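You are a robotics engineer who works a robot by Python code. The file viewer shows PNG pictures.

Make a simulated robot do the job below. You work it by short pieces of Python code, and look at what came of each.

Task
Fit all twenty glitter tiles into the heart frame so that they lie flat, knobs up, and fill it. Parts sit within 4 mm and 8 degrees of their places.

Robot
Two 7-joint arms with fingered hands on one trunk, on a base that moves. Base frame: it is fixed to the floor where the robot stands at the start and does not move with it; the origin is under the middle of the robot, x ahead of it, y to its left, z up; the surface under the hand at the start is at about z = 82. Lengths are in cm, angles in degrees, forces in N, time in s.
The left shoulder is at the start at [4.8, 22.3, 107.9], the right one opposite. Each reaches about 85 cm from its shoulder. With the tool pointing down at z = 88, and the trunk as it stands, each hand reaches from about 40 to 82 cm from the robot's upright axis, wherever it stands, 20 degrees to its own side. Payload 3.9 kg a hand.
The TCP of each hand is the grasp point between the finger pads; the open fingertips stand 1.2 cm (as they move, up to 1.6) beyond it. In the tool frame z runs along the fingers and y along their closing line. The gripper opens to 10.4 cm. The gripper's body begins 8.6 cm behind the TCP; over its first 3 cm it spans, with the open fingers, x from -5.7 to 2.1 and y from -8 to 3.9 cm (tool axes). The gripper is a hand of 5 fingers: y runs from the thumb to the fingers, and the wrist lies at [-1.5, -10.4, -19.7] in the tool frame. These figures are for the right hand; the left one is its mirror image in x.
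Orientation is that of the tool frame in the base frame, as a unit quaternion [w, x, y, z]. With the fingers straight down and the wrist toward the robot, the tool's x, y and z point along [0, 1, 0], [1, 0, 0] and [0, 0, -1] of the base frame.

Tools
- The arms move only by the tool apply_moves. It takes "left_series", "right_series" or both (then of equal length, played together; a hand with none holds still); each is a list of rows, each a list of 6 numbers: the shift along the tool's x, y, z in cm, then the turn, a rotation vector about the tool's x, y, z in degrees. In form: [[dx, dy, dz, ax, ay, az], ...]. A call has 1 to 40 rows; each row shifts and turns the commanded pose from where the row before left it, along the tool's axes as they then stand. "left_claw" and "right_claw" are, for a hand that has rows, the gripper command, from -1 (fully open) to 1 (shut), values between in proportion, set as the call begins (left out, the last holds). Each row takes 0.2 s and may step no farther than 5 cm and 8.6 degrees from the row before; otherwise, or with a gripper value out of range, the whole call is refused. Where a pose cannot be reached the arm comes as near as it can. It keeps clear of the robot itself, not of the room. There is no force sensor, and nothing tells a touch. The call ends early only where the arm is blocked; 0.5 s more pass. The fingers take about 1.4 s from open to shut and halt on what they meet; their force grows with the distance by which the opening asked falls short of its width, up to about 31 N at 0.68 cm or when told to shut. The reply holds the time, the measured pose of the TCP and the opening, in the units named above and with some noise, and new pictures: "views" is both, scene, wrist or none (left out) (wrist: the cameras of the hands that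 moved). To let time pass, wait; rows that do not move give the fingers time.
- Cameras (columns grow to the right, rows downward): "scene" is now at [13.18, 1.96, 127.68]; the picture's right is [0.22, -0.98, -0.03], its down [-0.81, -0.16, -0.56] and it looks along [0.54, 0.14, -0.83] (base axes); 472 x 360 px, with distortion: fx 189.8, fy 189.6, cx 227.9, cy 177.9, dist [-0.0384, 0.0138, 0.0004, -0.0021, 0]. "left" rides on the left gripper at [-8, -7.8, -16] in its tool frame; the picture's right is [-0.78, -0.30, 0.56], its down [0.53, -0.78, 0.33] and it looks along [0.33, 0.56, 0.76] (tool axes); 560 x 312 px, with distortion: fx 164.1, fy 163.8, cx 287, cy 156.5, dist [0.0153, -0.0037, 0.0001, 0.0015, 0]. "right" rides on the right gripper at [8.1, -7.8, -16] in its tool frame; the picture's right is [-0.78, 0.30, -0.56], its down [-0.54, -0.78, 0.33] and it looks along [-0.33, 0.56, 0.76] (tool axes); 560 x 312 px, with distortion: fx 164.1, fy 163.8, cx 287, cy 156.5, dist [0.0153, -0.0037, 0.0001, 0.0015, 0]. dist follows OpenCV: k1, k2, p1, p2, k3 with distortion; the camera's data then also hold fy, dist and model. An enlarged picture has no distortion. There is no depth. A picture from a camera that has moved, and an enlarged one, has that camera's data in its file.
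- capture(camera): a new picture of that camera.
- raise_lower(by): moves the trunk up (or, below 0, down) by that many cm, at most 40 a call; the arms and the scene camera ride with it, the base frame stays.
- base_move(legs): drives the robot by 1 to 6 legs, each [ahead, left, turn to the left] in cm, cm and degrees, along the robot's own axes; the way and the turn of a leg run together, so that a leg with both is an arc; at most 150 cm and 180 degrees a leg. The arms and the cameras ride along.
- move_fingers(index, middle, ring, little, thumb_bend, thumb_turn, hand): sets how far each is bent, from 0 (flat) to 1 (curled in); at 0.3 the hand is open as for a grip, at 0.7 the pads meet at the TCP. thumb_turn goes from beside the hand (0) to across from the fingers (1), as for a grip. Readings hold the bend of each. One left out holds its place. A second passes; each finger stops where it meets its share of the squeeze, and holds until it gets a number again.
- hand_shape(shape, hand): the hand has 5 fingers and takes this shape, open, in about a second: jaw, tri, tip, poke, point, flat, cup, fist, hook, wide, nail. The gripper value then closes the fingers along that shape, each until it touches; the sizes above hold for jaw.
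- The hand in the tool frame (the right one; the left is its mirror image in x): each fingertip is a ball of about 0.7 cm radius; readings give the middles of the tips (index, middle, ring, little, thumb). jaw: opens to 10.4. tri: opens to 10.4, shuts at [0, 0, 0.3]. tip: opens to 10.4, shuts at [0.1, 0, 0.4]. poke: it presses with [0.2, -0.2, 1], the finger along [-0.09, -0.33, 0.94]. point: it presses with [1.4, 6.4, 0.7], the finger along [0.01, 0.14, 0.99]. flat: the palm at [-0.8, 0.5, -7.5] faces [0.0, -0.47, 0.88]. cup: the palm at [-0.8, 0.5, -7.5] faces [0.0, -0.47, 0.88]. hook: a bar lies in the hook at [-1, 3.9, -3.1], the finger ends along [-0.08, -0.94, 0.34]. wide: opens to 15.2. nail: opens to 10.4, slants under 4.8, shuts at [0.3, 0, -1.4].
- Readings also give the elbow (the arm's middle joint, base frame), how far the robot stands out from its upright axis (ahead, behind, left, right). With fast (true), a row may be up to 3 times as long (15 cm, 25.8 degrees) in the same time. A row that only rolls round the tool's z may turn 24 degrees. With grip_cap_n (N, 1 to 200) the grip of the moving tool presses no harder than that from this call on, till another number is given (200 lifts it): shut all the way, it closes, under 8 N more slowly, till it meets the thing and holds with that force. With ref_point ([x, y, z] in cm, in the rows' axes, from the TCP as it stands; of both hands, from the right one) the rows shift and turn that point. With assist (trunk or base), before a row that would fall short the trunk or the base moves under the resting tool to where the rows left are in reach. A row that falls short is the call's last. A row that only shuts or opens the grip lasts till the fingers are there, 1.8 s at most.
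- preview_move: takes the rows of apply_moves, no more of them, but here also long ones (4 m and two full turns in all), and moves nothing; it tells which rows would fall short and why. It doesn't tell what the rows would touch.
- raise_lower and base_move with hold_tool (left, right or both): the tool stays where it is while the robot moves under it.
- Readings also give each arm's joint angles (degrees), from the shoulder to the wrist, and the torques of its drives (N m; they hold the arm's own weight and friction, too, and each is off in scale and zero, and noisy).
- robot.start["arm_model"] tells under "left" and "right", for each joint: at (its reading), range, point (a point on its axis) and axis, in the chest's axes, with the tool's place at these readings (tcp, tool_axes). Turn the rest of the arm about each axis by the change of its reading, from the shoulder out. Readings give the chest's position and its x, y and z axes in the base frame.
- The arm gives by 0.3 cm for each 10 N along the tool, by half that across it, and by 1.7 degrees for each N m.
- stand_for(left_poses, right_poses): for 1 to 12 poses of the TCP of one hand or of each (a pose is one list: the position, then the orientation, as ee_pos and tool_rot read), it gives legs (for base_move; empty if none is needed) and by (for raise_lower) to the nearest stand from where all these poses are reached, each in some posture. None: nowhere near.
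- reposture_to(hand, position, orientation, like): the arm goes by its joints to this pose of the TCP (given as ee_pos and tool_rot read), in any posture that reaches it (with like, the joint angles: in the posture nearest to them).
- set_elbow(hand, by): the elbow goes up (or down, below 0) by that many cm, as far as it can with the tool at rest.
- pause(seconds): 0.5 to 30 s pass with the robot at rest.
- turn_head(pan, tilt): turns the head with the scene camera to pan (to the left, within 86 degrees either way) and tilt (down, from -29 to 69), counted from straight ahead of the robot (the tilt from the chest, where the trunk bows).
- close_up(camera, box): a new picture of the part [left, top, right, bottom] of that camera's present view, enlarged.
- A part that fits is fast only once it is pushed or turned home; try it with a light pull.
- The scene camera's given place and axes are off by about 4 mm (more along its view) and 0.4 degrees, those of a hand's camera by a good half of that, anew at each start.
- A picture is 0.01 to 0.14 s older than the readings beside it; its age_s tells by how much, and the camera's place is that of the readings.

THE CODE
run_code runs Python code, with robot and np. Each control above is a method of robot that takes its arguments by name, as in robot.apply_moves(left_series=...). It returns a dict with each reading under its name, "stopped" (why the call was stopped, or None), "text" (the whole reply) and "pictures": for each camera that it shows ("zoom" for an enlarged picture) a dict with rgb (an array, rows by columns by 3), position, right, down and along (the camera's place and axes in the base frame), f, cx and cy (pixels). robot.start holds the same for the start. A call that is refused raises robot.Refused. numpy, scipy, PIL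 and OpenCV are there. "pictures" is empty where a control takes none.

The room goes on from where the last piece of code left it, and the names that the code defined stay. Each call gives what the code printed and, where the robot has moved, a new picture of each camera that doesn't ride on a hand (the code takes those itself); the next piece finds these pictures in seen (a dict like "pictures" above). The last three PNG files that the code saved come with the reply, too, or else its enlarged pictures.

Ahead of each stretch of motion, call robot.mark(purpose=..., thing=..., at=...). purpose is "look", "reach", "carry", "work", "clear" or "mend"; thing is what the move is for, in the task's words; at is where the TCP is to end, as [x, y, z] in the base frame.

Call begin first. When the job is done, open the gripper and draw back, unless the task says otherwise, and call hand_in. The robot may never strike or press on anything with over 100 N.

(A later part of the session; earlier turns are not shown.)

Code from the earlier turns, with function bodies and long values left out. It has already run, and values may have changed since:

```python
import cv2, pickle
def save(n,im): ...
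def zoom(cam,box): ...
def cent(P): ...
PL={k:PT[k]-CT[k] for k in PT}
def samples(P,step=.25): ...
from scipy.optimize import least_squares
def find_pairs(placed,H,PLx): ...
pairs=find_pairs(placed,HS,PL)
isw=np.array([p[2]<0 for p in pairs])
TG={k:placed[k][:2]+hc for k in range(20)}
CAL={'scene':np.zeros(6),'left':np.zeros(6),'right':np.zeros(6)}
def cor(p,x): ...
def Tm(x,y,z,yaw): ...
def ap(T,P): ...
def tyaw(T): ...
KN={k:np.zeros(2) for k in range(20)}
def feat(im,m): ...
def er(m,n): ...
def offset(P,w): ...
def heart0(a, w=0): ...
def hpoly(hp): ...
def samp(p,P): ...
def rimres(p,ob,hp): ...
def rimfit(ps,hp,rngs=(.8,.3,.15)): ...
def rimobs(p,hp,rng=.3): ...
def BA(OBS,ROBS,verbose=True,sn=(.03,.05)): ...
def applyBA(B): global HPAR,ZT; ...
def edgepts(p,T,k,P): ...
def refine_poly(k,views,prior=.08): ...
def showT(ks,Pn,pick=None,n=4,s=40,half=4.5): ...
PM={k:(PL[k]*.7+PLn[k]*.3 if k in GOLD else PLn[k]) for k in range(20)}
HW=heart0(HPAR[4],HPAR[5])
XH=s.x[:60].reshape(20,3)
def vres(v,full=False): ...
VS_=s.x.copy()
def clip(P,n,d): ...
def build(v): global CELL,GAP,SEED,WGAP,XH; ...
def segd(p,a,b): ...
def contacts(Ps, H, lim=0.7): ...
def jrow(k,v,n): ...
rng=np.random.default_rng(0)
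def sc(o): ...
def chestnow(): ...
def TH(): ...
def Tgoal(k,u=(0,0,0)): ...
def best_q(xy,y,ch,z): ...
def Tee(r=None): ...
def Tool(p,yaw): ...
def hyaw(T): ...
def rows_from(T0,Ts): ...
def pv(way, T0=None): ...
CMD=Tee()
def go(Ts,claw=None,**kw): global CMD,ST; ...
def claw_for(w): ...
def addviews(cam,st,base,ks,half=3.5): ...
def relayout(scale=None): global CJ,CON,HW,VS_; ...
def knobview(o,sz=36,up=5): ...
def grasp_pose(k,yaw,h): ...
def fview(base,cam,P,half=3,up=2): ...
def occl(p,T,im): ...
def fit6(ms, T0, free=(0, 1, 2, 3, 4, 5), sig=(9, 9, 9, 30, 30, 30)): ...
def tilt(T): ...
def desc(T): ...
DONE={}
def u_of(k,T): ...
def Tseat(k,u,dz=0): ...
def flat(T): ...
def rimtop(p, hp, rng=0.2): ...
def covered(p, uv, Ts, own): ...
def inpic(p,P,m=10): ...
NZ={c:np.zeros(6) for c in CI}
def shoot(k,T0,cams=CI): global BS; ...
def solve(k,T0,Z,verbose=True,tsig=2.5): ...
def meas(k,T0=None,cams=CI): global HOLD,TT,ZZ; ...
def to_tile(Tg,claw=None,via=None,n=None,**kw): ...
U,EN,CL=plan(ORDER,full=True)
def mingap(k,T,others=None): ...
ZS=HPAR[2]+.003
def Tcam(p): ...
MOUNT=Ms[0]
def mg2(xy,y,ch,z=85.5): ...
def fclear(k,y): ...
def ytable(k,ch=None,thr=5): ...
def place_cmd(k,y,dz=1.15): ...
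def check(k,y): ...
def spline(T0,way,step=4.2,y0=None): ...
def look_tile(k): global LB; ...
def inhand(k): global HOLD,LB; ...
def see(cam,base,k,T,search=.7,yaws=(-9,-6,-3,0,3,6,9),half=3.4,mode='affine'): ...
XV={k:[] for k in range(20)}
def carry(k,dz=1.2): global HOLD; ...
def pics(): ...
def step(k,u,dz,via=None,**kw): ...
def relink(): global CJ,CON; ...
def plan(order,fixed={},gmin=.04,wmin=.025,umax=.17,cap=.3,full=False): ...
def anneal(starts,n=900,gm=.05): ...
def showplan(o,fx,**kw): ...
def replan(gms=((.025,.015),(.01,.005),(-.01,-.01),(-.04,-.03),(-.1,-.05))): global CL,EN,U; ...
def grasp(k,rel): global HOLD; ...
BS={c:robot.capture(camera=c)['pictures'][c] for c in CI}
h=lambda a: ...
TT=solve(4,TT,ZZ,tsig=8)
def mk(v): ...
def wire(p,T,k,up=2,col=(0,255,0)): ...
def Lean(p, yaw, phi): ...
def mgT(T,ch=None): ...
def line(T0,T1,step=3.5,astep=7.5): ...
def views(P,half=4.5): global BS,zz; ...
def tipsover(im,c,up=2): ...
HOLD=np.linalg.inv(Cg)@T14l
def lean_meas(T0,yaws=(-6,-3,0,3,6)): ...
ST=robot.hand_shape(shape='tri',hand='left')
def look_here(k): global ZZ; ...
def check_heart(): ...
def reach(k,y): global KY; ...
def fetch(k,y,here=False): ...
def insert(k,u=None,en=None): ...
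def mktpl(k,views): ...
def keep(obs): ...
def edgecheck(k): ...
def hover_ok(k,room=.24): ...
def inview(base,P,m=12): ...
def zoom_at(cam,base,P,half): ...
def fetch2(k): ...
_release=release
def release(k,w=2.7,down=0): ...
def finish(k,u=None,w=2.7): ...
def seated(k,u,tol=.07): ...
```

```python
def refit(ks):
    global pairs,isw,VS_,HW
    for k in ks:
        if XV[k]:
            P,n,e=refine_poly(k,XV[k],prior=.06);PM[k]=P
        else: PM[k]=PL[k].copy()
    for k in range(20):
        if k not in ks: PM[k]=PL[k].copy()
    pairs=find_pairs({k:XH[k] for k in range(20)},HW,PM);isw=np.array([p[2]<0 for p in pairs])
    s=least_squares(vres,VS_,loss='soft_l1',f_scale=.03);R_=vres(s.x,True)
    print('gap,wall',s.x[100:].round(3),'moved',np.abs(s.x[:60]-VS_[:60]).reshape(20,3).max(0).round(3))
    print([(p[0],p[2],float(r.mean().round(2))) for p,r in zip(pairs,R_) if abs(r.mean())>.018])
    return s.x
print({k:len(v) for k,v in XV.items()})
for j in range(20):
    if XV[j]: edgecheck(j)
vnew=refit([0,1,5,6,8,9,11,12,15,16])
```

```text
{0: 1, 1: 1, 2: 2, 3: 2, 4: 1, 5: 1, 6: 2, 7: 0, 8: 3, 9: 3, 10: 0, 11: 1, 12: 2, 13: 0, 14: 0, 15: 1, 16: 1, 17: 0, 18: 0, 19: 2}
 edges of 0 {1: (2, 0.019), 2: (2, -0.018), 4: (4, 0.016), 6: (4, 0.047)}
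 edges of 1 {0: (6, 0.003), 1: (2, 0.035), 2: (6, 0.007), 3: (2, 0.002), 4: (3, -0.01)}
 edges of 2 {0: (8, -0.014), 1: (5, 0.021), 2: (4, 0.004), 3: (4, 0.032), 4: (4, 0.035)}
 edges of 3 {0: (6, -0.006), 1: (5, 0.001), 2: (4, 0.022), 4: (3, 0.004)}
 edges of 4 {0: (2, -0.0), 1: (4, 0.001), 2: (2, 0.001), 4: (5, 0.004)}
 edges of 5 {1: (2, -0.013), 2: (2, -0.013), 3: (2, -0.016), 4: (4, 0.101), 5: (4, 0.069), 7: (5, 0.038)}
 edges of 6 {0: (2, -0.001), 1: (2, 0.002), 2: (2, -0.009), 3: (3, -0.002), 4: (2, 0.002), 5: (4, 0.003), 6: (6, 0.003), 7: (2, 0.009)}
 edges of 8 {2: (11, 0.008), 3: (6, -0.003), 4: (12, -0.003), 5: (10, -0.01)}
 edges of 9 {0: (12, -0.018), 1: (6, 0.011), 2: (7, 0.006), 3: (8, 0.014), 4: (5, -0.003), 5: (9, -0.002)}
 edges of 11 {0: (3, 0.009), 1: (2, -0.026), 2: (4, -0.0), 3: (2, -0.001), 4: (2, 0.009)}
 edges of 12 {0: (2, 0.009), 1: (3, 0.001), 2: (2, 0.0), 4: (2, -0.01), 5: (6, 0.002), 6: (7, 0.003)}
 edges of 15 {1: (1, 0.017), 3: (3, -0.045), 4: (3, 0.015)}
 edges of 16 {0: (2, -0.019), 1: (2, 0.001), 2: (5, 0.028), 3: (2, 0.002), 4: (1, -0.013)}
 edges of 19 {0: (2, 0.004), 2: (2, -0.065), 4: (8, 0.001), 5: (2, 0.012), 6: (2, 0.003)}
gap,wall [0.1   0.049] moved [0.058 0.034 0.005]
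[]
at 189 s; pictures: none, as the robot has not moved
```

```python
VS_=vnew;build(VS_);relink()
for k in range(20): KN[k]=cent(PL[k]);TG[k]=Tgoal(k)[:2,3]
for j in DONE: print(j,(u_of(j,DONE[j])*[1,1,57.3]).round(2),mingap(j,DONE[j]))
fx={j:u_of(j,T) for j,T in DONE.items()};pre=list(DONE)
for o in([1,2,19,12,15,5,18,16,8,10,11,6],[2,1,19,12,15,5,18,16,8,10,11,6],[2,1,19,12,5,15,18,16,8,10,11,6],[2,1,19,12,5,16,15,18,8,10,11,6],[2,19,12,5,15,18,16,8,6,11,10,1],[2,19,12,5,15,18,16,8,11,6,1,10],[2,1,10,6,11,19,18,8,16,15,12,5]):
    r=plan(pre+o,fx,gmin=.02,wmin=.015,umax=.19,full=True);print(' '.join(f'{j}:{r[2][j]:.2f}' for j in o))
def anneal(starts,n=500,gm=.025):
    fx={j:u_of(j,T) for j,T in DONE.items()};pre=list(DONE);out=[]
    def sc(o):
        r=plan(pre+o,fx,gmin=gm,wmin=.015,umax=.19);return -9 if r is None else r[0]
    for st in starts:
        o=[j for j in st if j not in DONE];c=sc(o);best=(c,o)
        for it in range(n):
            q=list(o);x=q.pop(rng.integers(len(o)));q.insert(rng.integers(len(o)),x);d=sc(q)
            if d>c-.01*(1-it/n)*rng.exponential(): o,c=q,d
            if c>best[0]: best=(c,o)
        out.append(best);print(round(best[0],3),best[1],plan(pre+best[1],fx,gmin=gm,wmin=.015,umax=.19)[1][best[1]].round(2))
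    return out
res=anneal([[2,1,19,12,15,5,18,16,8,10,11,6],[2,19,12,5,15,18,16,8,6,11,10,1],[2,1,10,6,11,19,18,8,16,15,12,5],[2,19,12,5,15,18,16,8,11,6,1,10]])
```

```text
13 [-0.02  0.04 -0.6 ] {0: -0.028, 7: 0.051, 9: 0.314, -1: 0.021}
17 [ 0.09  0.   -0.44] {4: 0.088, 7: 0.037, 14: -0.004, -1: 0.001}
7 [ 0.01  0.02 -0.31] {0: 0.063, 9: -0.014, 13: 0.051, 14: 0.121, 17: 0.037, -1: 0.02}
14 [-0.    0.19 -0.88] {3: 0.031, 4: -0.005, 7: 0.121, 9: 0.185, 17: -0.004, -1: 0.517}
4 [ 0.07  0.08 -0.42] {3: 0.012, 14: -0.005, 17: 0.088, -1: 0.013}
0 [0.11 0.06 0.24] {7: 0.063, 9: 0.106, 13: -0.028, -1: 0.004}
9 [ 0.1   0.09 -0.08] {0: 0.106, 3: 0.078, 7: -0.014, 13: 0.314, 14: 0.185}
3 [ 0.13  0.16 -0.63] {4: 0.012, 9: 0.078, 14: 0.031}
1:0.30 2:0.12 19:0.26 12:0.30 15:0.30 5:0.12 18:0.29 16:0.30 8:0.30 10:0.30 11:0.18 6:0.18
2:0.30 1:0.17 19:0.25 12:0.30 15:0.30 5:0.15 18:0.28 16:0.30 8:0.30 10:0.30 11:0.16 6:0.15
2:0.30 1:0.17 19:0.26 12:0.30 5:0.30 15:0.15 18:0.30 16:0.29 8:0.30 10:0.30 11:0.19 6:0.17
2:0.30 1:0.17 19:0.26 12:0.30 5:0.30 16:0.30 15:0.15 18:0.30 8:0.30 10:0.30 11:0.19 6:0.17
2:0.30 19:0.26 12:0.30 5:0.30 15:0.15 18:0.30 16:0.29 8:0.30 6:0.18 11:0.15 10:0.30 1:0.15
2:0.30 19:0.26 12:0.30 5:0.30 15:0.15 18:0.30 16:0.29 8:0.30 11:0.30 6:0.19 1:0.15 10:0.16
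2:0.30 1:0.17 10:0.30 6:0.23 11:0.30 19:0.26 18:0.30 8:0.30 16:0.30 15:0.30 12:0.14 5:0.14
0.56 [2, 1, 6, 19, 10, 18, 11, 12, 8, 16, 5, 15] [0.3  0.17 0.3  0.26 0.15 0.3  0.3  0.3  0.3  0.3  0.15 0.15]
0.565 [2, 19, 12, 5, 15, 18, 16, 11, 8, 6, 10, 1] [0.3  0.26 0.3  0.3  0.15 0.3  0.28 0.3  0.19 0.17 0.3  0.15]
0.558 [2, 1, 10, 6, 11, 19, 18, 8, 16, 12, 15, 5] [0.3  0.17 0.3  0.23 0.3  0.26 0.3  0.3  0.3  0.3  0.14 0.14]
0.564 [2, 19, 12, 5, 15, 18, 16, 8, 11, 6, 1, 10] [0.3  0.26 0.3  0.3  0.15 0.3  0.29 0.3  0.3  0.19 0.15 0.16]
at 189 s; pictures: none, as the robot has not moved
```

```python
ORDER=list(DONE)+[2,1,19,12,5,15,18,16,8,10,11,6]
replan(((.02,.015),(.01,.005),(-.01,-.01),(-.04,-.03),(-.1,-.05)));ytable(2,thr=18);print(U[2].round(3),EN[2].round(2),mingap(2,Tseat(2,U[2])))
```

```text
plan gm 0.02 2:0.30 1:0.17 19:0.26 12:0.30 5:0.30 15:0.15 18:0.30 16:0.29 8:0.30 10:0.30 11:0.19 6:0.17
2 [71.7 44.2] [ 64.3 -11.6] -64 -50>-114:21/43/1.5 -40>-104:35/49/1.7 -30>-94:44/55/1.8 -20>-84:41/58/2.1 -10>-74:39/60/2.1 0>-64:38/56/1.7 10>-54:38/53/1.3 20>-44:39/50/0.9 30>-34:40/49/0.6 40>-24:42/45/0.3 50>-14:44/41/0.2 60>-4:44/36/0.2 70>6:38/32/0.3 80>16:28/28/0.6 90>26:19/26/0.3
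[ 0.104  0.152 -0.   ] [-0.36 -0.76] {3: 0.105, 4: 0.02, -1: 0.015}
at 189 s; pictures: none, as the robot has not moved
```

```python
def comp(u):
    d=TH()[:2,:2].T@CMD[:2,1]*.03;return np.array(u,float)+np.r_[d,np.radians(.5)]
if fetch(2,-15) and hover_ok(2) and finish(2,comp(U[2])): ytable(1,thr=20);print(U[1].round(3),EN[1].round(2))
```

```text
every row is in reach
t194.4 at [71.69 44.15 86.34] -15.3 err [ 0.05 -0.08  0.06] [ 0.34  0.12 -0.27] w 2.53 elb [ 33.  44. 113.] [ 62 108 -76  70 124 -41 -28]
 views [] others 16 rim {'s': 59, 'r': 72} res 0.29 0.18 bad [] moved 
 seen [(2, 7), (8, 12)] res 0.06 nz [-0.01 -0.03 -0.01  0.02  0.01  0.01 -0.01 -0.    0.07] in tool [0.12 0.07 2.93]
t195.3 at [71.68 44.   84.58] -15.3 err [-0.08 -0.11  0.05] [ 0.34  0.12 -0.27] w 2.53 elb [ 33.  44. 113.] [ 62 107 -78  70 125 -39 -29]
t196.9 at [71.7  43.99 84.62] -15.3 err [-0.06 -0.12  0.09] [ 0.34  0.12 -0.27] w 0.14 elb [ 33.  44. 113.] [ 62 107 -78  70 125 -39 -29]
 in hand [0.28 0.13 1.23] turned 3.0 tilt [-0.3 -0.2] area 2.8 0.91 tips [[-0.9, 0.7, 0.4], [0.9, 1.2, 0.5], [0.0, -1.0, 0.4]]
grip?
at 197 s; pictures: scene, a.png
```

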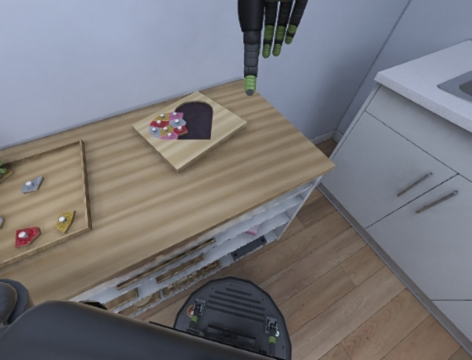

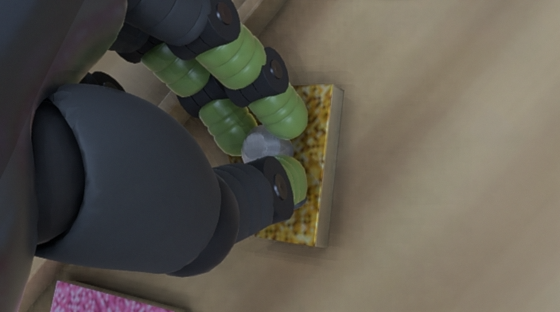

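```python
_inhand=inhand
def inhand(k):
    _inhand(k);t=np.array(ST['left_fingertips']);g=(t[0,1]+t[1,1])/2-t[4,1];c=ap(HOLD,KN[k])
    return 1.7<g<2.7 and abs(c[0]-.2)<.4 and abs(c[1])<.45 and abs(c[2]-1.2)<.2
carry(2)
if hover_ok(2) and finish(2,comp(U[2])): ytable(1,thr=20);print(U[1].round(3),EN[1].round(2))
```

```text
t202.0 at [ 63.84 -12.16  86.85] -82.9 err [-0.38 -0.04  0.02] [ 0.34  0.14 -0.13] w 0.01 elb [50. 24. 99.] [ 67  52 -48  91  83 -72 -18]
 views [('s', 4.6), ('l', 2.7), ('r', 2.6)] others 17 rim {'s': 44, 'l': 18, 'r': 42} res 0.22 0.22 bad [] moved 
 tile 2 [ 64.052 -12.267  85.558] yaw -64.00 tilt [ 2.1 -0.5] dz 1.211 u [-0.485 -0.493  0.589] sd [0.01 0.01 0.02 0.58 0.59 0.3 ]
 vs expected [-0.26  0.02  0.01] 0.6 gaps {3: 0.544, -1: 0.029}
 goal [0.096 0.123 0.009] {3: 0.095, 4: 0.038, -1: 0.008}
t203.7 at [ 64.17 -11.61  85.6 ] -83.2 err [-0.33 -0.29 -0.02] [ 0.09  0.07 -0.36] w 0.04 elb [49. 25. 98.] [ 65  53 -48  92  82 -69 -20]
 views [('s', 4.3), ('l', 2.8), ('r', 2.4)] others 17 rim {'s': 39, 'l': 21, 'r': 51} res 0.23 0.14 bad [] moved 
 tile 2 [ 64.352 -11.579  84.368] yaw -64.39 tilt [0.3 0.5] dz 0.021 u [0.043 0.04  0.202] sd [0.01 0.01 0.02 0.62 0.67 0.31]
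 asked [ 0.32  0.79 -1.21] miss [-0.02 -0.1   0.02] -0.3 gaps {3: 0.134, 4: 0.14, -1: 0.043}
t204.3 at [ 64.08 -11.46  85.61] -82.5 err [-0.43 -0.22  0.01] [0.26 0.4  0.04] w 0.04 elb [49. 25. 98.] [ 65  53 -48  92  81 -69 -19]
 views [('s', 4.4), ('l', 2.7), ('r', 2.4)] others 17 rim {'s': 39, 'l': 20, 'r': 51} res 0.21 0.14 bad [] moved 
 tile 2 [ 64.381 -11.441  84.337] yaw -63.87 tilt [ 0.1 -0.1] dz -0.01 u [0.12  0.158 0.716] sd [0.01 0.01 0.02 0.63 0.68 0.31]
 asked [ 0.02  0.1  -0.02] miss [ 0.01  0.04 -0.01] 0.22 gaps {3: 0.066, 4: 0.019, -1: -0.01}
t205.0 at [ 64.07 -11.47  85.64] -82.7 err [-0.44 -0.23  0.04] [ 0.27  0.29 -0.07] w 0.0 elb [49. 25. 98.] [ 65  53 -48  92  81 -69 -19]
t206.8 at [ 64.08 -11.46  85.57] -82.7 err [-0.43 -0.22 -0.03] [ 0.27  0.29 -0.07] w 2.78 elb [49. 25. 98.] [ 65  53 -48  92  81 -69 -19]
 views [('s', 5.7), ('l', 5.3), ('r', 5.9)] others 18 rim {'s': 39, 'l': 18, 'r': 51} res 0.17 0.11 bad [] moved 
 tile 2 [ 64.386 -11.425  84.338] yaw -63.60 tilt [ 0.  -0.2] dz -0.009 u [0.13  0.171 0.984] sd [0.01 0.01 0.01 0.29 0.37 0.16]
 release moved [0.   0.02 0.  ] 0.27 gaps {3: 0.054, 4: 0.013, -1: -0.024}
 knob in tool [0.29 0.11 1.21] tips [[-0.9, 1.9, 0.4], [0.9, 2.1, 0.4], [0.0, -2.2, 0.3]]
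plan gm 0.025 1:0.17 19:0.26 12:0.30 5:0.30 15:0.14 18:0.30 16:0.29 8:0.30 10:0.30 11:0.19 6:0.16
1 [71.  52.9] [ 62.4 -16. ] -158 0>-158:40/22/2.3 10>-148:39/28/1.9 20>-138:39/33/1.6 30>-128:39/38/1.4 40>-118:40/44/1.3 50>-108:42/50/1.3 60>-98:45/55/1.5 70>-88:46/59/1.7 80>-78:40/61/2.0 90>-68:31/57/2.3 100>-58:23/54/2.7 110>-48:20/52/3.0
[-0.025  0.023 -0.   ] [ 0.19 -0.02]
at 207 s; pictures: scene, a.png
```

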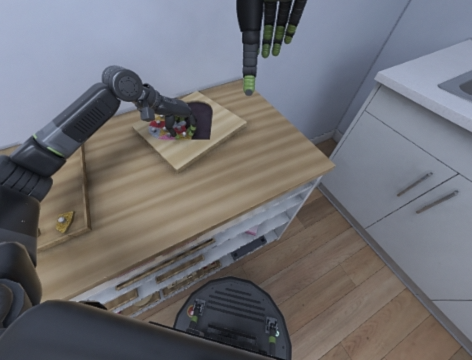

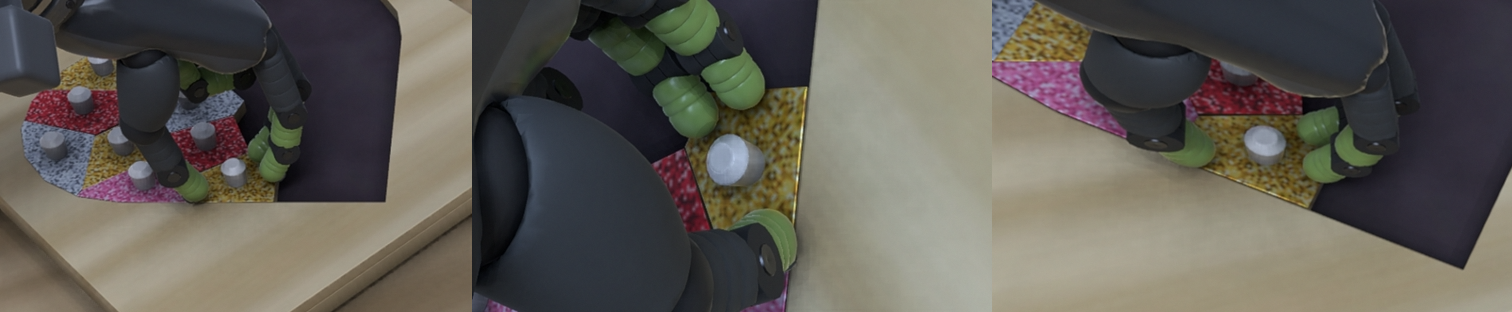

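```python
from scipy.optimize import minimize
def best_entry(k,u0,pull=.03):
    f=lambda v:(lambda g:-(-np.log(np.sum(np.exp(-np.array(list(g.values())+[.45])/.025)))*.025)+pull*np.hypot(*(v[:2]-U[k][:2])))(gapsf(k,Tseat(k,[v[0],v[1],v[2]/4])))
    v0=np.array([u0[0],u0[1],u0[2]*4]);s=minimize(f,v0,method='Nelder-Mead',options=dict(initial_simplex=np.vstack([v0,v0+np.eye(3)*.06]),maxfev=150,xatol=.003,fatol=.0005))
    u=np.array([s.x[0],s.x[1],s.x[2]/4]);print(' entry',(u*[1,1,57.3]).round(2),mingap(k,Tseat(k,u)));return u
def gapsf(k,T):
    Hi=np.linalg.inv(TH());Pk=ap(Hi@T,PL[k])[:,:2];g={}
    for j,Tj in DONE.items():
        if j!=k and np.linalg.norm(Tj[:2,3]-T[:2,3])<8:
            for a,b,v,n,d in contacts({0:Pk,1:ap(Hi@Tj,PL[j])[:,:2]},np.zeros((0,2)),.6): g[j]=min(g.get(j,9),d)
    for a,b,v,n,d in contacts({0:Pk},HW,.6): key=('w',round(float(n[0]),2),round(float(n[1]),2));g[key]=min(g.get(key,9),d)
    return g
def lowgap(k): return min(mingap(k,flat(TT)).values(),default=1)
def centre(k,ue,need,tries=3):
    for i in range(tries):
        if lowgap(k)>=need and np.abs(tilt(TT)).max()<1.3 and TT[2,3]-ZS<1.1: return True
        step(k,ue,.98)
    return lowgap(k)>=need and np.abs(tilt(TT)).max()<1.3
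ue=best_entry(1,U[1]+np.r_[EN[1],0]);EN[1]=(ue-U[1])[:2]
if fetch(1,80) and hover_ok(1,.1): print(centre(1,ue,.11))
```

```text
entry [ 0.26 -0.09  0.  ] {2: 0.174, -1: 0.172}
every row is in reach
t213.4 at [71.13 52.68 86.53] 79.8 err [ 0.07 -0.25  0.25] [ 0.24  0.09 -0.21] w 2.77 elb [ 38.  42. 111.] [ 48  98 -54  65  64 -78  90]
 views [] others 18 rim {'s': 55, 'r': 63} res 0.25 0.21 bad [] moved 
 seen [(1, 9)] res 0.22 nz [-0.11 -0.06 -0.03  0.02 -0.03 -0.    0.   -0.01 -0.05] in tool [ 0.03 -0.02  3.1 ]
t214.3 at [71.26 52.76 84.68] 79.8 err [ 0.03 -0.2   0.33] [ 0.35  0.08 -0.21] w 2.74 elb [ 38.  42. 111.] [ 47  97 -56  64  64 -76  91]
t216.4 at [71.27 52.76 84.66] 79.8 err [ 0.04 -0.2   0.31] [ 0.35  0.08 -0.21] w 0.63 elb [ 38.  42. 111.] [ 47  97 -56  64  64 -76  91]
 in hand [0.19 0.05 1.18] turned 1.4 tilt [-0.2  0.1] area 4.1 0.87 tips [[-0.8, 0.9, 0.4], [1.0, 1.1, 0.3], [0.0, -1.1, 0.3]]
t222.8 at [ 62.22 -15.93  86.71] -79.7 err [-0.42 -0.02 -0.07] [ 0.24 -0.09 -0.28] w 0.51 elb [50. 21. 97.] [ 68  47 -48  93  76 -73  -9]
 views [('s', 4.5), ('l', 4.4), ('r', 5.3)] others 22 rim {'s': 27, 'l': 5, 'r': 34} res 0.26 0.12 bad [] moved 
 tile 1 [ 62.242 -15.885  85.513] yaw -158.92 tilt [-0.8  0.2] dz 1.166 u [-0.074  0.108 -1.055] sd [0.01 0.01 0.02 0.37 0.33 0.16]
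 vs expected [-0.38  0.06 -0.03] -1.1 gaps {2: 0.229, -1: -0.142}
U [-0.025  0.023 -0.   ] EN [ 0.29 -0.11] CL 0.17
t223.6 at [ 62.71 -15.87  86.61] -78.9 err [-0.34  0.09  0.03] [ 0.29 -0.1  -0.54] w 0.51 elb [50. 21. 97.] [ 68  46 -48  91  76 -73  -9]
 views [('s', 4.5), ('l', 4.4), ('r', 5.6)] others 22 rim {'s': 30, 'l': 7, 'r': 40} res 0.27 0.09 bad [] moved 
 tile 1 [ 62.654 -15.939  85.412] yaw -158.15 tilt [-0.1 -0.1] dz 1.065 u [ 0.291 -0.091 -0.289] sd [0.01 0.01 0.02 0.36 0.32 0.15]
 asked [ 0.38 -0.06 -0.19] miss [0.03 0.01 0.09] -0.29 gaps {2: 0.15, -1: 0.192}
True
at 224 s; pictures: scene, a.png
```

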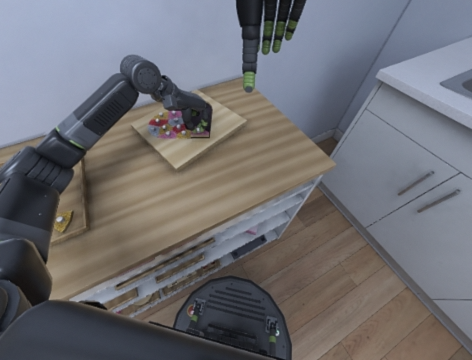

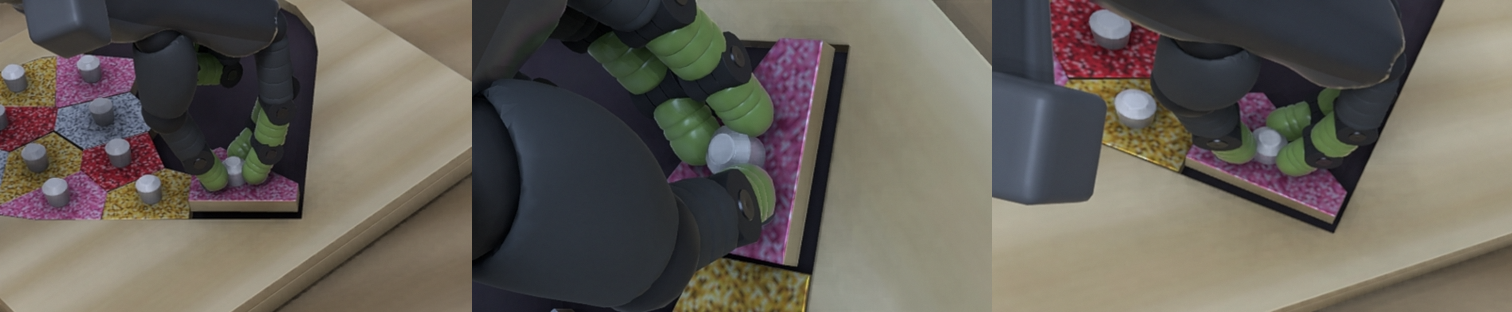

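```python
def drop_in(k,ue,u=None,w=2.7):
    u=U[k].copy() if u is None else np.array(u,float)
    step(k,ue,.5)
    if not(TT[2,3]-ZS<.66 and np.abs(tilt(TT)).max()<2 and lowgap(k)>-.04 and solve.last['n']>=2): print('did not enter');return False
    step(k,u,0.0,via=[Tseat(k,(ue+u)/2,.15)])
    if not seated(k,u,.1) and abs(TT[2,3]-ZS)<.25 and np.abs(tilt(TT)).max()<3: step(k,u,0.0)
    if seated(k,u,.11): return release(k,w,max(0,TT[2,3]-ZS))
    print('not seated');return False
if drop_in(1,ue): ytable(19,thr=8);print(U[19].round(3),EN[19].round(2))
```

```text
t224.3 at [ 62.73 -16.04  86.01] -78.4 err [-0.29 -0.07 -0.01] [ 0.37  0.02 -0.37] w 0.51 elb [50. 21. 97.] [ 68  46 -48  91  75 -72  -9]
 views [('s', 4.4), ('l', 4.5), ('r', 5.5)] others 22 rim {'s': 24, 'l': 3, 'r': 33} res 0.32 0.11 bad [] moved 
 tile 1 [ 62.674 -15.901  84.793] yaw -157.62 tilt [ 0.1 -0.1] dz 0.446 u [ 0.323 -0.063  0.239] sd [0.01 0.01 0.02 0.38 0.34 0.16]
 asked [-0.03 -0.01 -0.57] miss [ 0.05  0.05 -0.05] 0.24 gaps {2: 0.118, -1: 0.227}
t225.3 at [ 62.31 -16.06  85.61] -78.3 err [-0.36 -0.05  0.04] [ 0.33 -0.16 -0.02] w 0.62 elb [51. 21. 97.] [ 67  46 -49  92  75 -72  -8]
 views [('s', 4.1), ('l', 3.8), ('r', 5.2)] others 22 rim {'s': 28, 'l': 1, 'r': 36} res 0.32 0.27 bad [] moved 
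 tile 1 [ 62.323 -15.992  84.412] yaw -157.66 tilt [-0.7 -0.2] dz 0.065 u [-0.037 -0.021  0.199] sd [0.01 0.01 0.02 0.38 0.34 0.16]
 asked [-0.36 -0.05 -0.45] miss [ 0.01 -0.05  0.07] 0.2 gaps {2: 0.335, -1: 0.003}
t225.9 at [ 62.2  -16.07  85.52] -78.3 err [-0.47 -0.06  0.01] [ 0.33 -0.16 -0.02] w 0.49 elb [50. 21. 97.] [ 67  46 -49  92  75 -72  -8]
t227.7 at [ 62.15 -16.06  85.49] -78.4 err [-0.52 -0.05 -0.02] [ 0.42  0.08 -0.13] w 2.95 elb [50. 21. 97.] [ 67  46 -49  92  75 -72  -8]
 views [('s', 7.7), ('l', 7.7), ('r', 8.8)] others 22 rim {'s': 19, 'l': 3, 'r': 29} res 0.23 0.23 bad [] moved 
 tile 1 [ 62.326 -15.999  84.294] yaw -157.80 tilt [ 0.1 -0.1] dz -0.053 u [-0.036 -0.028  0.066] sd [0.01 0.01 0.02 0.38 0.23 0.13]
 release moved [ 0.   -0.01 -0.12] -0.13 gaps {2: 0.331, -1: 0.002}
 knob in tool [0.27 0.09 1.18] tips [[-0.9, 2.4, 0.4], [0.9, 2.1, 0.4], [0.0, -2.2, 0.3]]
plan gm 0.025 19:0.26 12:0.30 5:0.30 15:0.15 18:0.30 16:0.29 8:0.30 10:0.30 11:0.18 6:0.16
19 [48.1 25.2] [ 79.7 -13.7] 155 -170>-15:22/54/1.1 -160>-5:25/48/1.4 -150>5:28/45/1.8 -140>15:28/40/2.1 -130>25:31/34/2.5 -120>35:32/22/2.9 -110>45:28/9/2.9 160>-45:10/47/0.8 170>-35:12/54/0.8
[ 0.025  0.025 -0.   ] [-0.9 -0.9]
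at 228 s; pictures: scene, a.png
```

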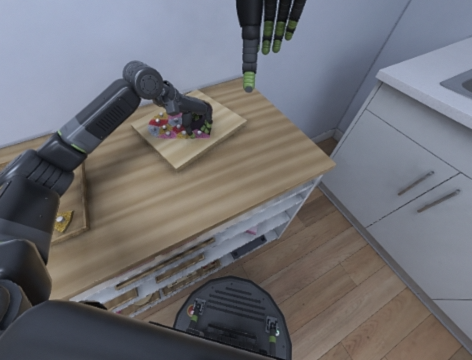

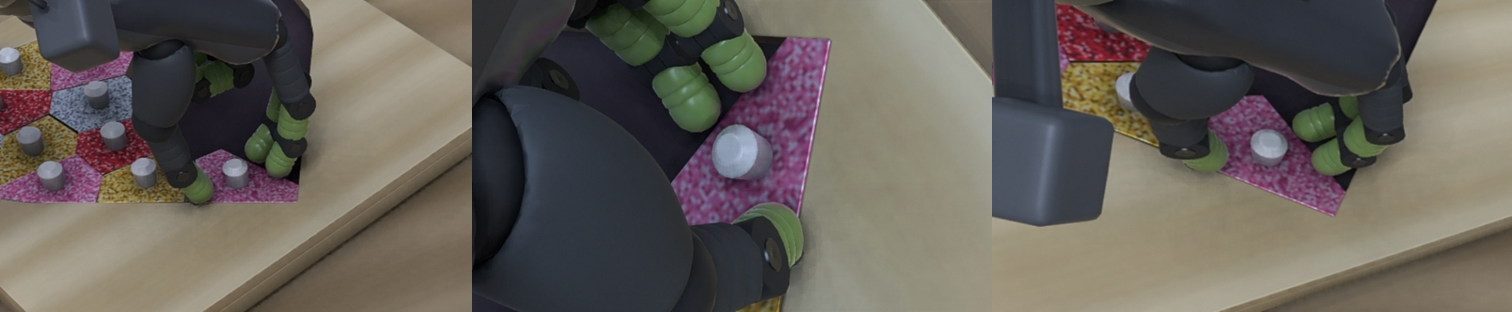

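```python
def set_entry(k,pull=.06):
    ue=best_entry(k,U[k]+np.r_[EN[k]*.7,0],pull);return ue
ue=set_entry(19);EN[19]=(ue-U[19])[:2]
OFFH=np.array([-.25,0,-.04])
if fetch(19,-150): print(hover_ok(19,.2),mingap(19,Tseat(19,U[19])))
```

```text
entry [-0.44 -0.94 -4.43] {0: 0.516, -1: 0.521}
every row is in reach
t232.5 at [47.99 25.09 86.32] -150.3 err [-0.06 -0.08  0.04] [ 0.    0.   -0.26] w 2.69 elb [ 33.  44. 116.] [  48  111  -59  108  134  -88 -122]
 views [] others 20 rim {'s': 49, 'r': 40} res 0.3 0.13 bad [] moved 
 seen [(19, 7), (18, 14)] res 0.17 nz [-0.07 -0.37 -0.01  0.03 -0.02 -0.06 -0.    0.   -0.02] in tool [ 0.32 -0.37  2.98]
t233.6 at [48.21 25.26 84.64] -150.2 err [-0.15  0.04  0.17] [ 0.    0.   -0.16] w 2.58 elb [ 34.  43. 116.] [  47  110  -61  107  132  -86 -123]
t235.2 at [48.24 25.25 84.66] -150.2 err [-0.12  0.03  0.19] [ 0.1  -0.06 -0.16] w 0.48 elb [ 34.  43. 116.] [  47  110  -61  107  132  -86 -123]
 in hand [0.2  0.08 1.18] turned -0.6 tilt [-0.2  0.7] area 3.2 0.86 tips [[-0.9, 1.0, 0.5], [0.9, 1.0, 0.4], [-0.0, -1.0, 0.4]]
t241.3 at [ 79.36 -15.27  86.82] 5.1 err [-0.44 -0.29  0.05] [ 0.01 -0.16 -0.34] w 0.47 elb [51.  9. 99.] [ 79  27 -50  59  26 -87  58]
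 views [('s', 5.9), ('l', 3.1), ('r', 4.8)] others 27 rim {'s': 31, 'l': 31, 'r': 49} res 0.39 0.17 bad [] moved 
 tile 19 [ 79.552 -14.891  85.567] yaw 154.45 tilt [-0.   0.3] dz 1.22 u [-0.539 -1.056 -0.399] sd [0.01 0.01 0.01 0.31 0.31 0.19]
 vs expected [-0.06 -0.14  0.02] -0.4 gaps {-1: 0.505}
U [ 0.025  0.025 -0.   ] EN [-0.46 -0.97] CL 0.26
True {0: 0.065, -1: 0.015}
at 241 s; pictures: scene, a.png
```

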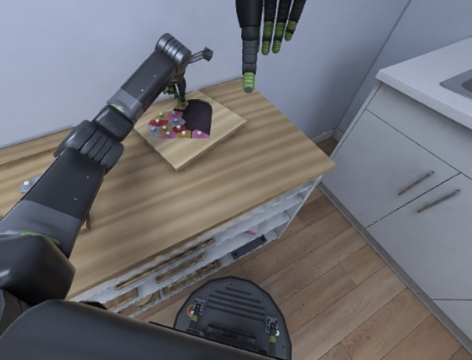

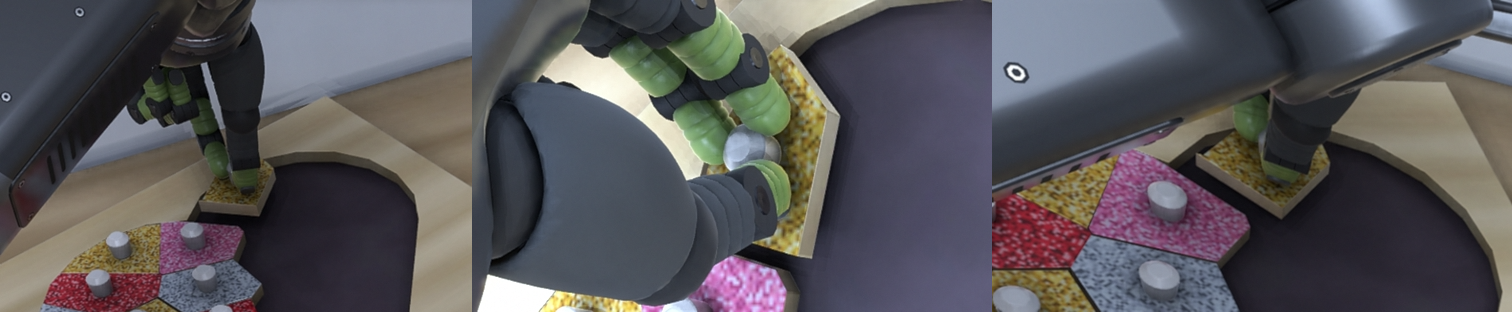

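```python
def pgap(k,T):
    Hi=np.linalg.inv(TH());P=ap(Hi@T,PL[k])[:,:2];H32=HW.astype(np.float32);S=np.vstack([P,samples(P,.05)])
    return round(min(cv2.pointPolygonTest(H32,(float(x),float(y)),True) for x,y in S),3)
ue=U[19]+np.r_[EN[19],0];uf=np.array([.0,.01,0])
for f in(0,.5,.7,.8,.9,.95,1): T=Tseat(19,ue+(uf-ue)*f);print(f,pgap(19,T),mingap(19,T))
um=ue+(uf-ue)*.72
step(19,um,.08,via=[Tseat(19,ue,1.1),Tseat(19,ue,.8),Tseat(19,ue,.15)])
```

```text
0 0.401 {0: 0.571, -1: 0.401}
0.5 0.226 {0: 0.317, -1: 0.226}
0.7 0.105 {0: 0.215, -1: 0.105}
0.8 0.019 {0: 0.164, -1: 0.105}
0.9 0.036 {0: 0.113, -1: 0.036}
0.95 0.046 {0: 0.088, -1: 0.046}
1 0.044 {0: 0.062, -1: 0.044}
t243.0 at [ 79.65 -14.26  85.63] 5.8 err [-0.25 -0.18  0.  ] [ 0.31 -0.06 -0.09] w 0.47 elb [51. 10. 99.] [ 77  28 -50  60  26 -86  58]
 views [('s', 5.8), ('l', 3.0), ('r', 4.8)] others 27 rim {'s': 21, 'l': 33, 'r': 46} res 0.29 0.14 bad [] moved 
 tile 19 [ 79.726 -13.941  84.457] yaw 155.03 tilt [-0.  -0.4] dz 0.111 u [-0.034 -0.234  0.184] sd [0.01 0.01 0.01 0.32 0.31 0.19]
 asked [ 0.1   0.9  -1.14] miss [0.07 0.05 0.03] 0.18 gaps {0: 0.24, -1: 0.008}
at 243 s; pictures: scene, a.png
```

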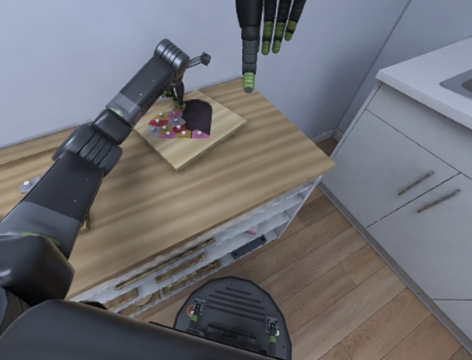

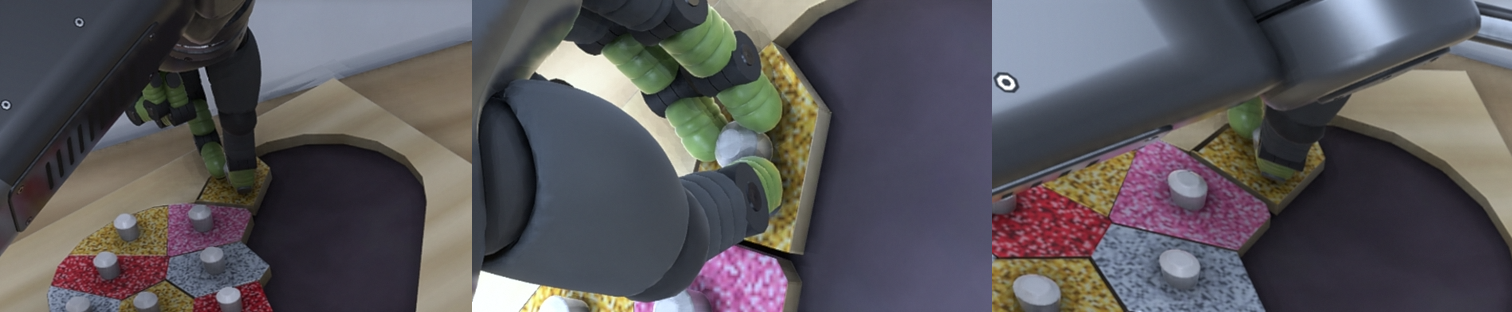

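```python
for u in([-.2,-.12,0],[-.12,-.04,0],[-.06,0,0],[-.02,.03,0],[0,.03,0]): T=Tseat(19,u);print(u,pgap(19,T),mingap(19,T))
uf=np.array([-.01,.03,0]);step(19,uf,0.0,via=[Tseat(19,[-.19,-.11,0],.07)])
if seated(19,uf,.08) and release(19,2.7,max(0,TT[2,3]-ZS)): ytable(12,thr=8);print(U[12].round(3),EN[12].round(2))
```

```text
[-0.2, -0.12, 0] 0.146 {0: 0.047, -1: 0.238}
[-0.12, -0.04, 0] 0.125 {0: 0.029, -1: 0.125}
[-0.06, 0, 0] 0.099 {0: 0.033, -1: 0.099}
[-0.02, 0.03, 0] 0.049 {0: 0.033, -1: 0.049}
[0, 0.03, 0] 0.032 {0: 0.045, -1: 0.032}
t243.7 at [ 79.38 -14.07  85.46] 5.3 err [-0.44 -0.25 -0.06] [ 0.01  0.06 -0.39] w 0.47 elb [51. 10. 99.] [ 76  29 -49  61  26 -86  58]
 views [('s', 6.0), ('l', 3.0), ('r', 4.8)] others 27 rim {'s': 22, 'l': 32, 'r': 47} res 0.28 0.14 bad [] moved 
 tile 19 [ 79.563 -13.722  84.35 ] yaw 154.71 tilt [ 0.2 -0. ] dz 0.003 u [-0.107  0.03  -0.134] sd [0.01 0.01 0.01 0.3  0.3  0.19]
 asked [-0.07  0.25 -0.11] miss [-0.09 -0.04  0.  ] -0.13 gaps {0: -0.011, -1: 0.115}
at 244 s; pictures: scene, a.png
```

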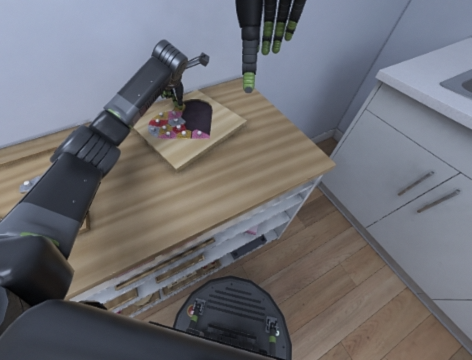

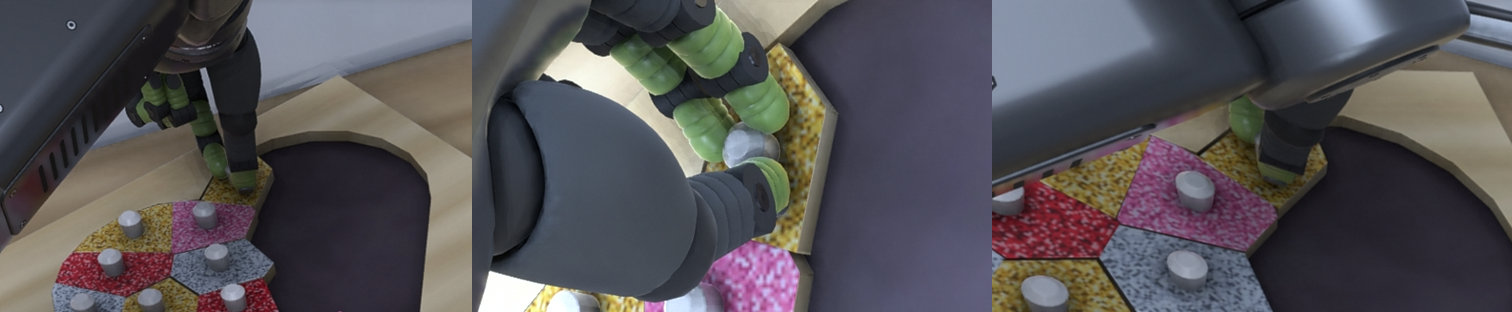

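```python
uf=np.array([.01,.04,0]);step(19,uf,0.0)
if seated(19,uf,.08) and release(19,2.7,max(0,TT[2,3]-ZS)): ytable(12,thr=8);print(U[12].round(3),EN[12].round(2))
```

```text
t244.0 at [ 79.54 -14.1   85.44] 5.3 err [-0.39 -0.33 -0.08] [ 0.05  0.24 -0.52] w 0.48 elb [51. 10. 99.] [ 77  28 -49  60  26 -86  58]
 views [('s', 6.0), ('l', 2.9), ('r', 4.9)] others 27 rim {'s': 22, 'l': 31, 'r': 47} res 0.3 0.16 bad [] moved 
 tile 19 [ 79.673 -13.702  84.344] yaw 154.58 tilt [ 0.1 -0.1] dz -0.003 u [ 0.004  0.009 -0.267] sd [0.01 0.01 0.01 0.31 0.31 0.19]
 asked [ 0.11  0.05 -0.  ] miss [ 0.01 -0.03 -0.  ] -0.27 gaps {0: 0.069, -1: 0.031}
t244.7 at [ 79.56 -14.1   85.47] 5.3 err [-0.37 -0.33 -0.05] [ 0.05  0.24 -0.52] w 0.47 elb [51. 10. 99.] [ 77  28 -49  60  26 -86  58]
t246.7 at [ 79.54 -14.08  85.43] 5.3 err [-0.39 -0.31 -0.09] [ 0.04  0.4  -0.52] w 2.76 elb [51. 10. 99.] [ 77  28 -49  60  26 -86  58]
 views [('s', 4.4), ('l', 6.8), ('r', 3.8)] others 27 rim {'s': 22, 'l': 33, 'r': 46} res 0.29 0.15 bad [] moved 
 tile 19 [ 79.697 -13.704  84.343] yaw 154.44 tilt [-0.1 -0.2] dz -0.004 u [ 0.024 -0.002 -0.4  ] sd [0.01 0.01 0.01 0.37 0.34 0.19]
 release moved [ 0.02 -0.   -0.  ] -0.13 gaps {0: 0.085, -1: 0.01}
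 knob in tool [0.16 0.12 1.17] tips [[-0.9, 2.1, 0.4], [1.0, 2.2, 0.4], [0.1, -2.2, 0.3]]
plan gm 0.025 12:0.30 5:0.30 15:0.14 18:0.30 16:0.27 8:0.30 10:0.30 11:0.18 6:0.16
12 [55.1 43.1] [ 81.1 -18.7] -160 100>-60:29/10/1.6 110>-50:28/19/1.8 120>-40:22/26/2.1 130>-30:18/30/2.5 140>-20:12/32/2.8
[-0.    -0.    -0.001] [-0.9  -0.15]
at 247 s; pictures: scene, a.png
```

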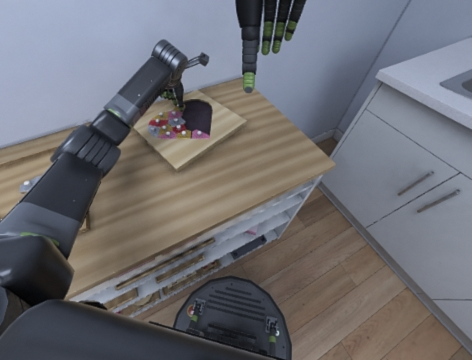

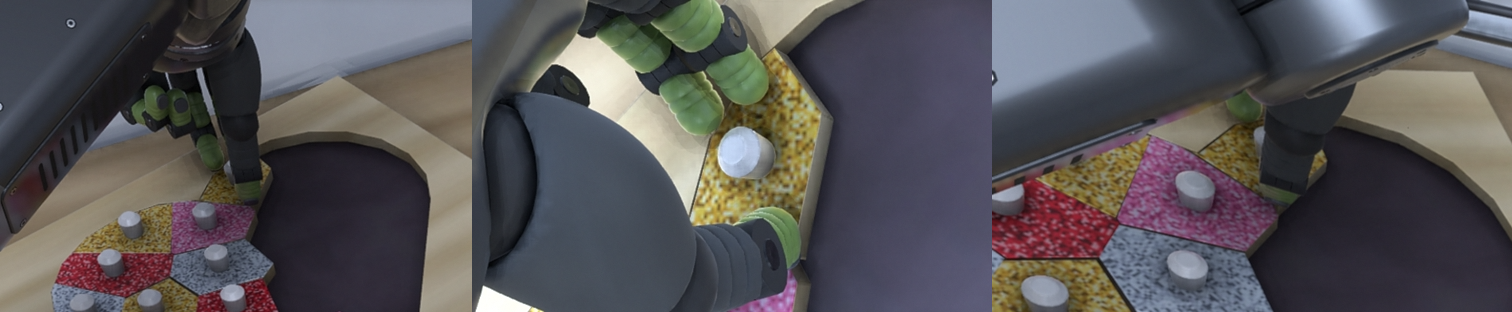

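```python
def best_entry(k,u0,pull=.03,rot_=False):
    sm=lambda g:-np.log(np.sum(np.exp(-np.array(list(g.values())+[.4])/.025)))*.025
    U0=U[k].copy();mk=lambda v:np.array([v[0],v[1],v[2]/4 if rot_ else U0[2]])
    f=lambda v:-sm(gapsf(k,Tseat(k,mk(v))))+pull*np.linalg.norm((mk(v)-U0)*[1,1,6])
    v0=np.array([u0[0],u0[1],u0[2]*4]);s=minimize(f,v0,method='Nelder-Mead',options=dict(initial_simplex=np.vstack([v0,v0+np.eye(3)*.06]),maxfev=160,xatol=.003,fatol=.0005))
    u=mk(s.x);print(' entry',(u*[1,1,57.3]).round(2),mingap(k,Tseat(k,u)));return u
ue=set_entry(12);EN[12]=(ue-U[12])[:2];OFFH=np.array([-.25,-.05,-.04])
if fetch(12,118) and hover_ok(12) and finish(12): ytable(5,thr=5);print(U[5].round(3),EN[5].round(2))
```

```text
entry [-1.42 -0.22 -0.06] {19: 0.431, -1: 0.446}
every row is in reach
STOPPED stopped in row 12 (left hand): the arm was blocked; the commanded pose is now the measured one
at 250 s; pictures: scene
```

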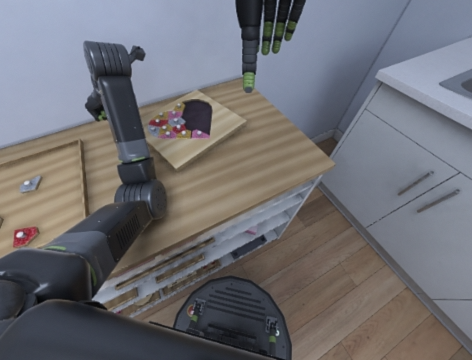

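```python
print(ST['text']);print(hyaw(Tee()));print(check_heart())
S=BS['scene'];z=zoom('scene',[60,130,220,260]);save('a.png',cv2.resize(z['rgb'],None,fx=2,fy=2,interpolation=cv2.INTER_CUBIC))
save('b.png',cv2.resize(np.vstack([robot.capture(camera='left')['pictures']['left']['rgb'],BS['right']['rgb']]),None,fx=2,fy=2,interpolation=cv2.INTER_CUBIC))
```

```text
t: 250.4
left_ee_pos: [71.17, 5.06, 90.31]
left_tool_rot: [0.009, 0.399, 0.917, -0.005]
left_grip_width: 2.93
left_shape: tri
left_bend: [0.59, 0.6, 0.95, 0.96, 0.58, 1.0]
left_fingertips: [[-0.89, 2.1, 0.44], [0.85, 2.03, 0.47], [2.49, -0.64, -5.47], [3.59, -0.85, -6.23], [-0.05, -2.19, 0.12]]
left_joint angles: [54.6, 7.8, 14.2, 96.1, -41.4, -115.4, 34.7]
left_joint torques: [12.29, 3.13, -1.36, 4.02, -0.46, 0.44, 0.03]
left_elbow: [43.12, 4.15, 87.17]
right_ee_pos: [41.18, -22.47, 114.14]
right_tool_rot: [-0.001, 0.887, 0.461, -0.001]
right_grip_width: 10.36
right_shape: jaw
right_bend: [0.3, 0.3, 0.3, 0.3, 0.3, 0.97]
right_fingertips: [[0.63, 5.73, 0.31], [-1.12, 5.86, 0.42], [-2.78, 5.93, -0.05], [-4.28, 5.68, -1.92], [-0.04, -5.89, 0.18]]
right_joint angles: [131.9, 10.6, -79.8, 94.0, -91.9, 99.9, -97.1]
right_joint torques: [13.83, 1.81, 5.31, -3.49, -0.67, -0.11, 0.02]
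right_elbow: [13.68, -40.85, 126.52]
left joints allow a turn about the tool's z of: [190.0, -120.0]
trunk travel left (down, up): [-20.0, 19.1]
robot x, y, heading: [2.71, -0.98, -35.2]
stands out: [55.3, 41.5, 50.4, 32.4]
chest position: [3.91, -1.43, 108.28]
chest axes: [[0.8104, -0.5708, -0.132], [0.5758, 0.8176, -0.0003], [0.1081, -0.0758, 0.9912]]
head pan, tilt: [12.6, 48.6]
stopped in row 12 (left hand): the arm was blocked; the commanded pose is now the measured one
42.969719677300134
 views [] others 22 rim {'s': 41, 'r': 34} res 0.29 0.1 bad [] moved 
True
at 250 s; pictures: a.png, b.png
```

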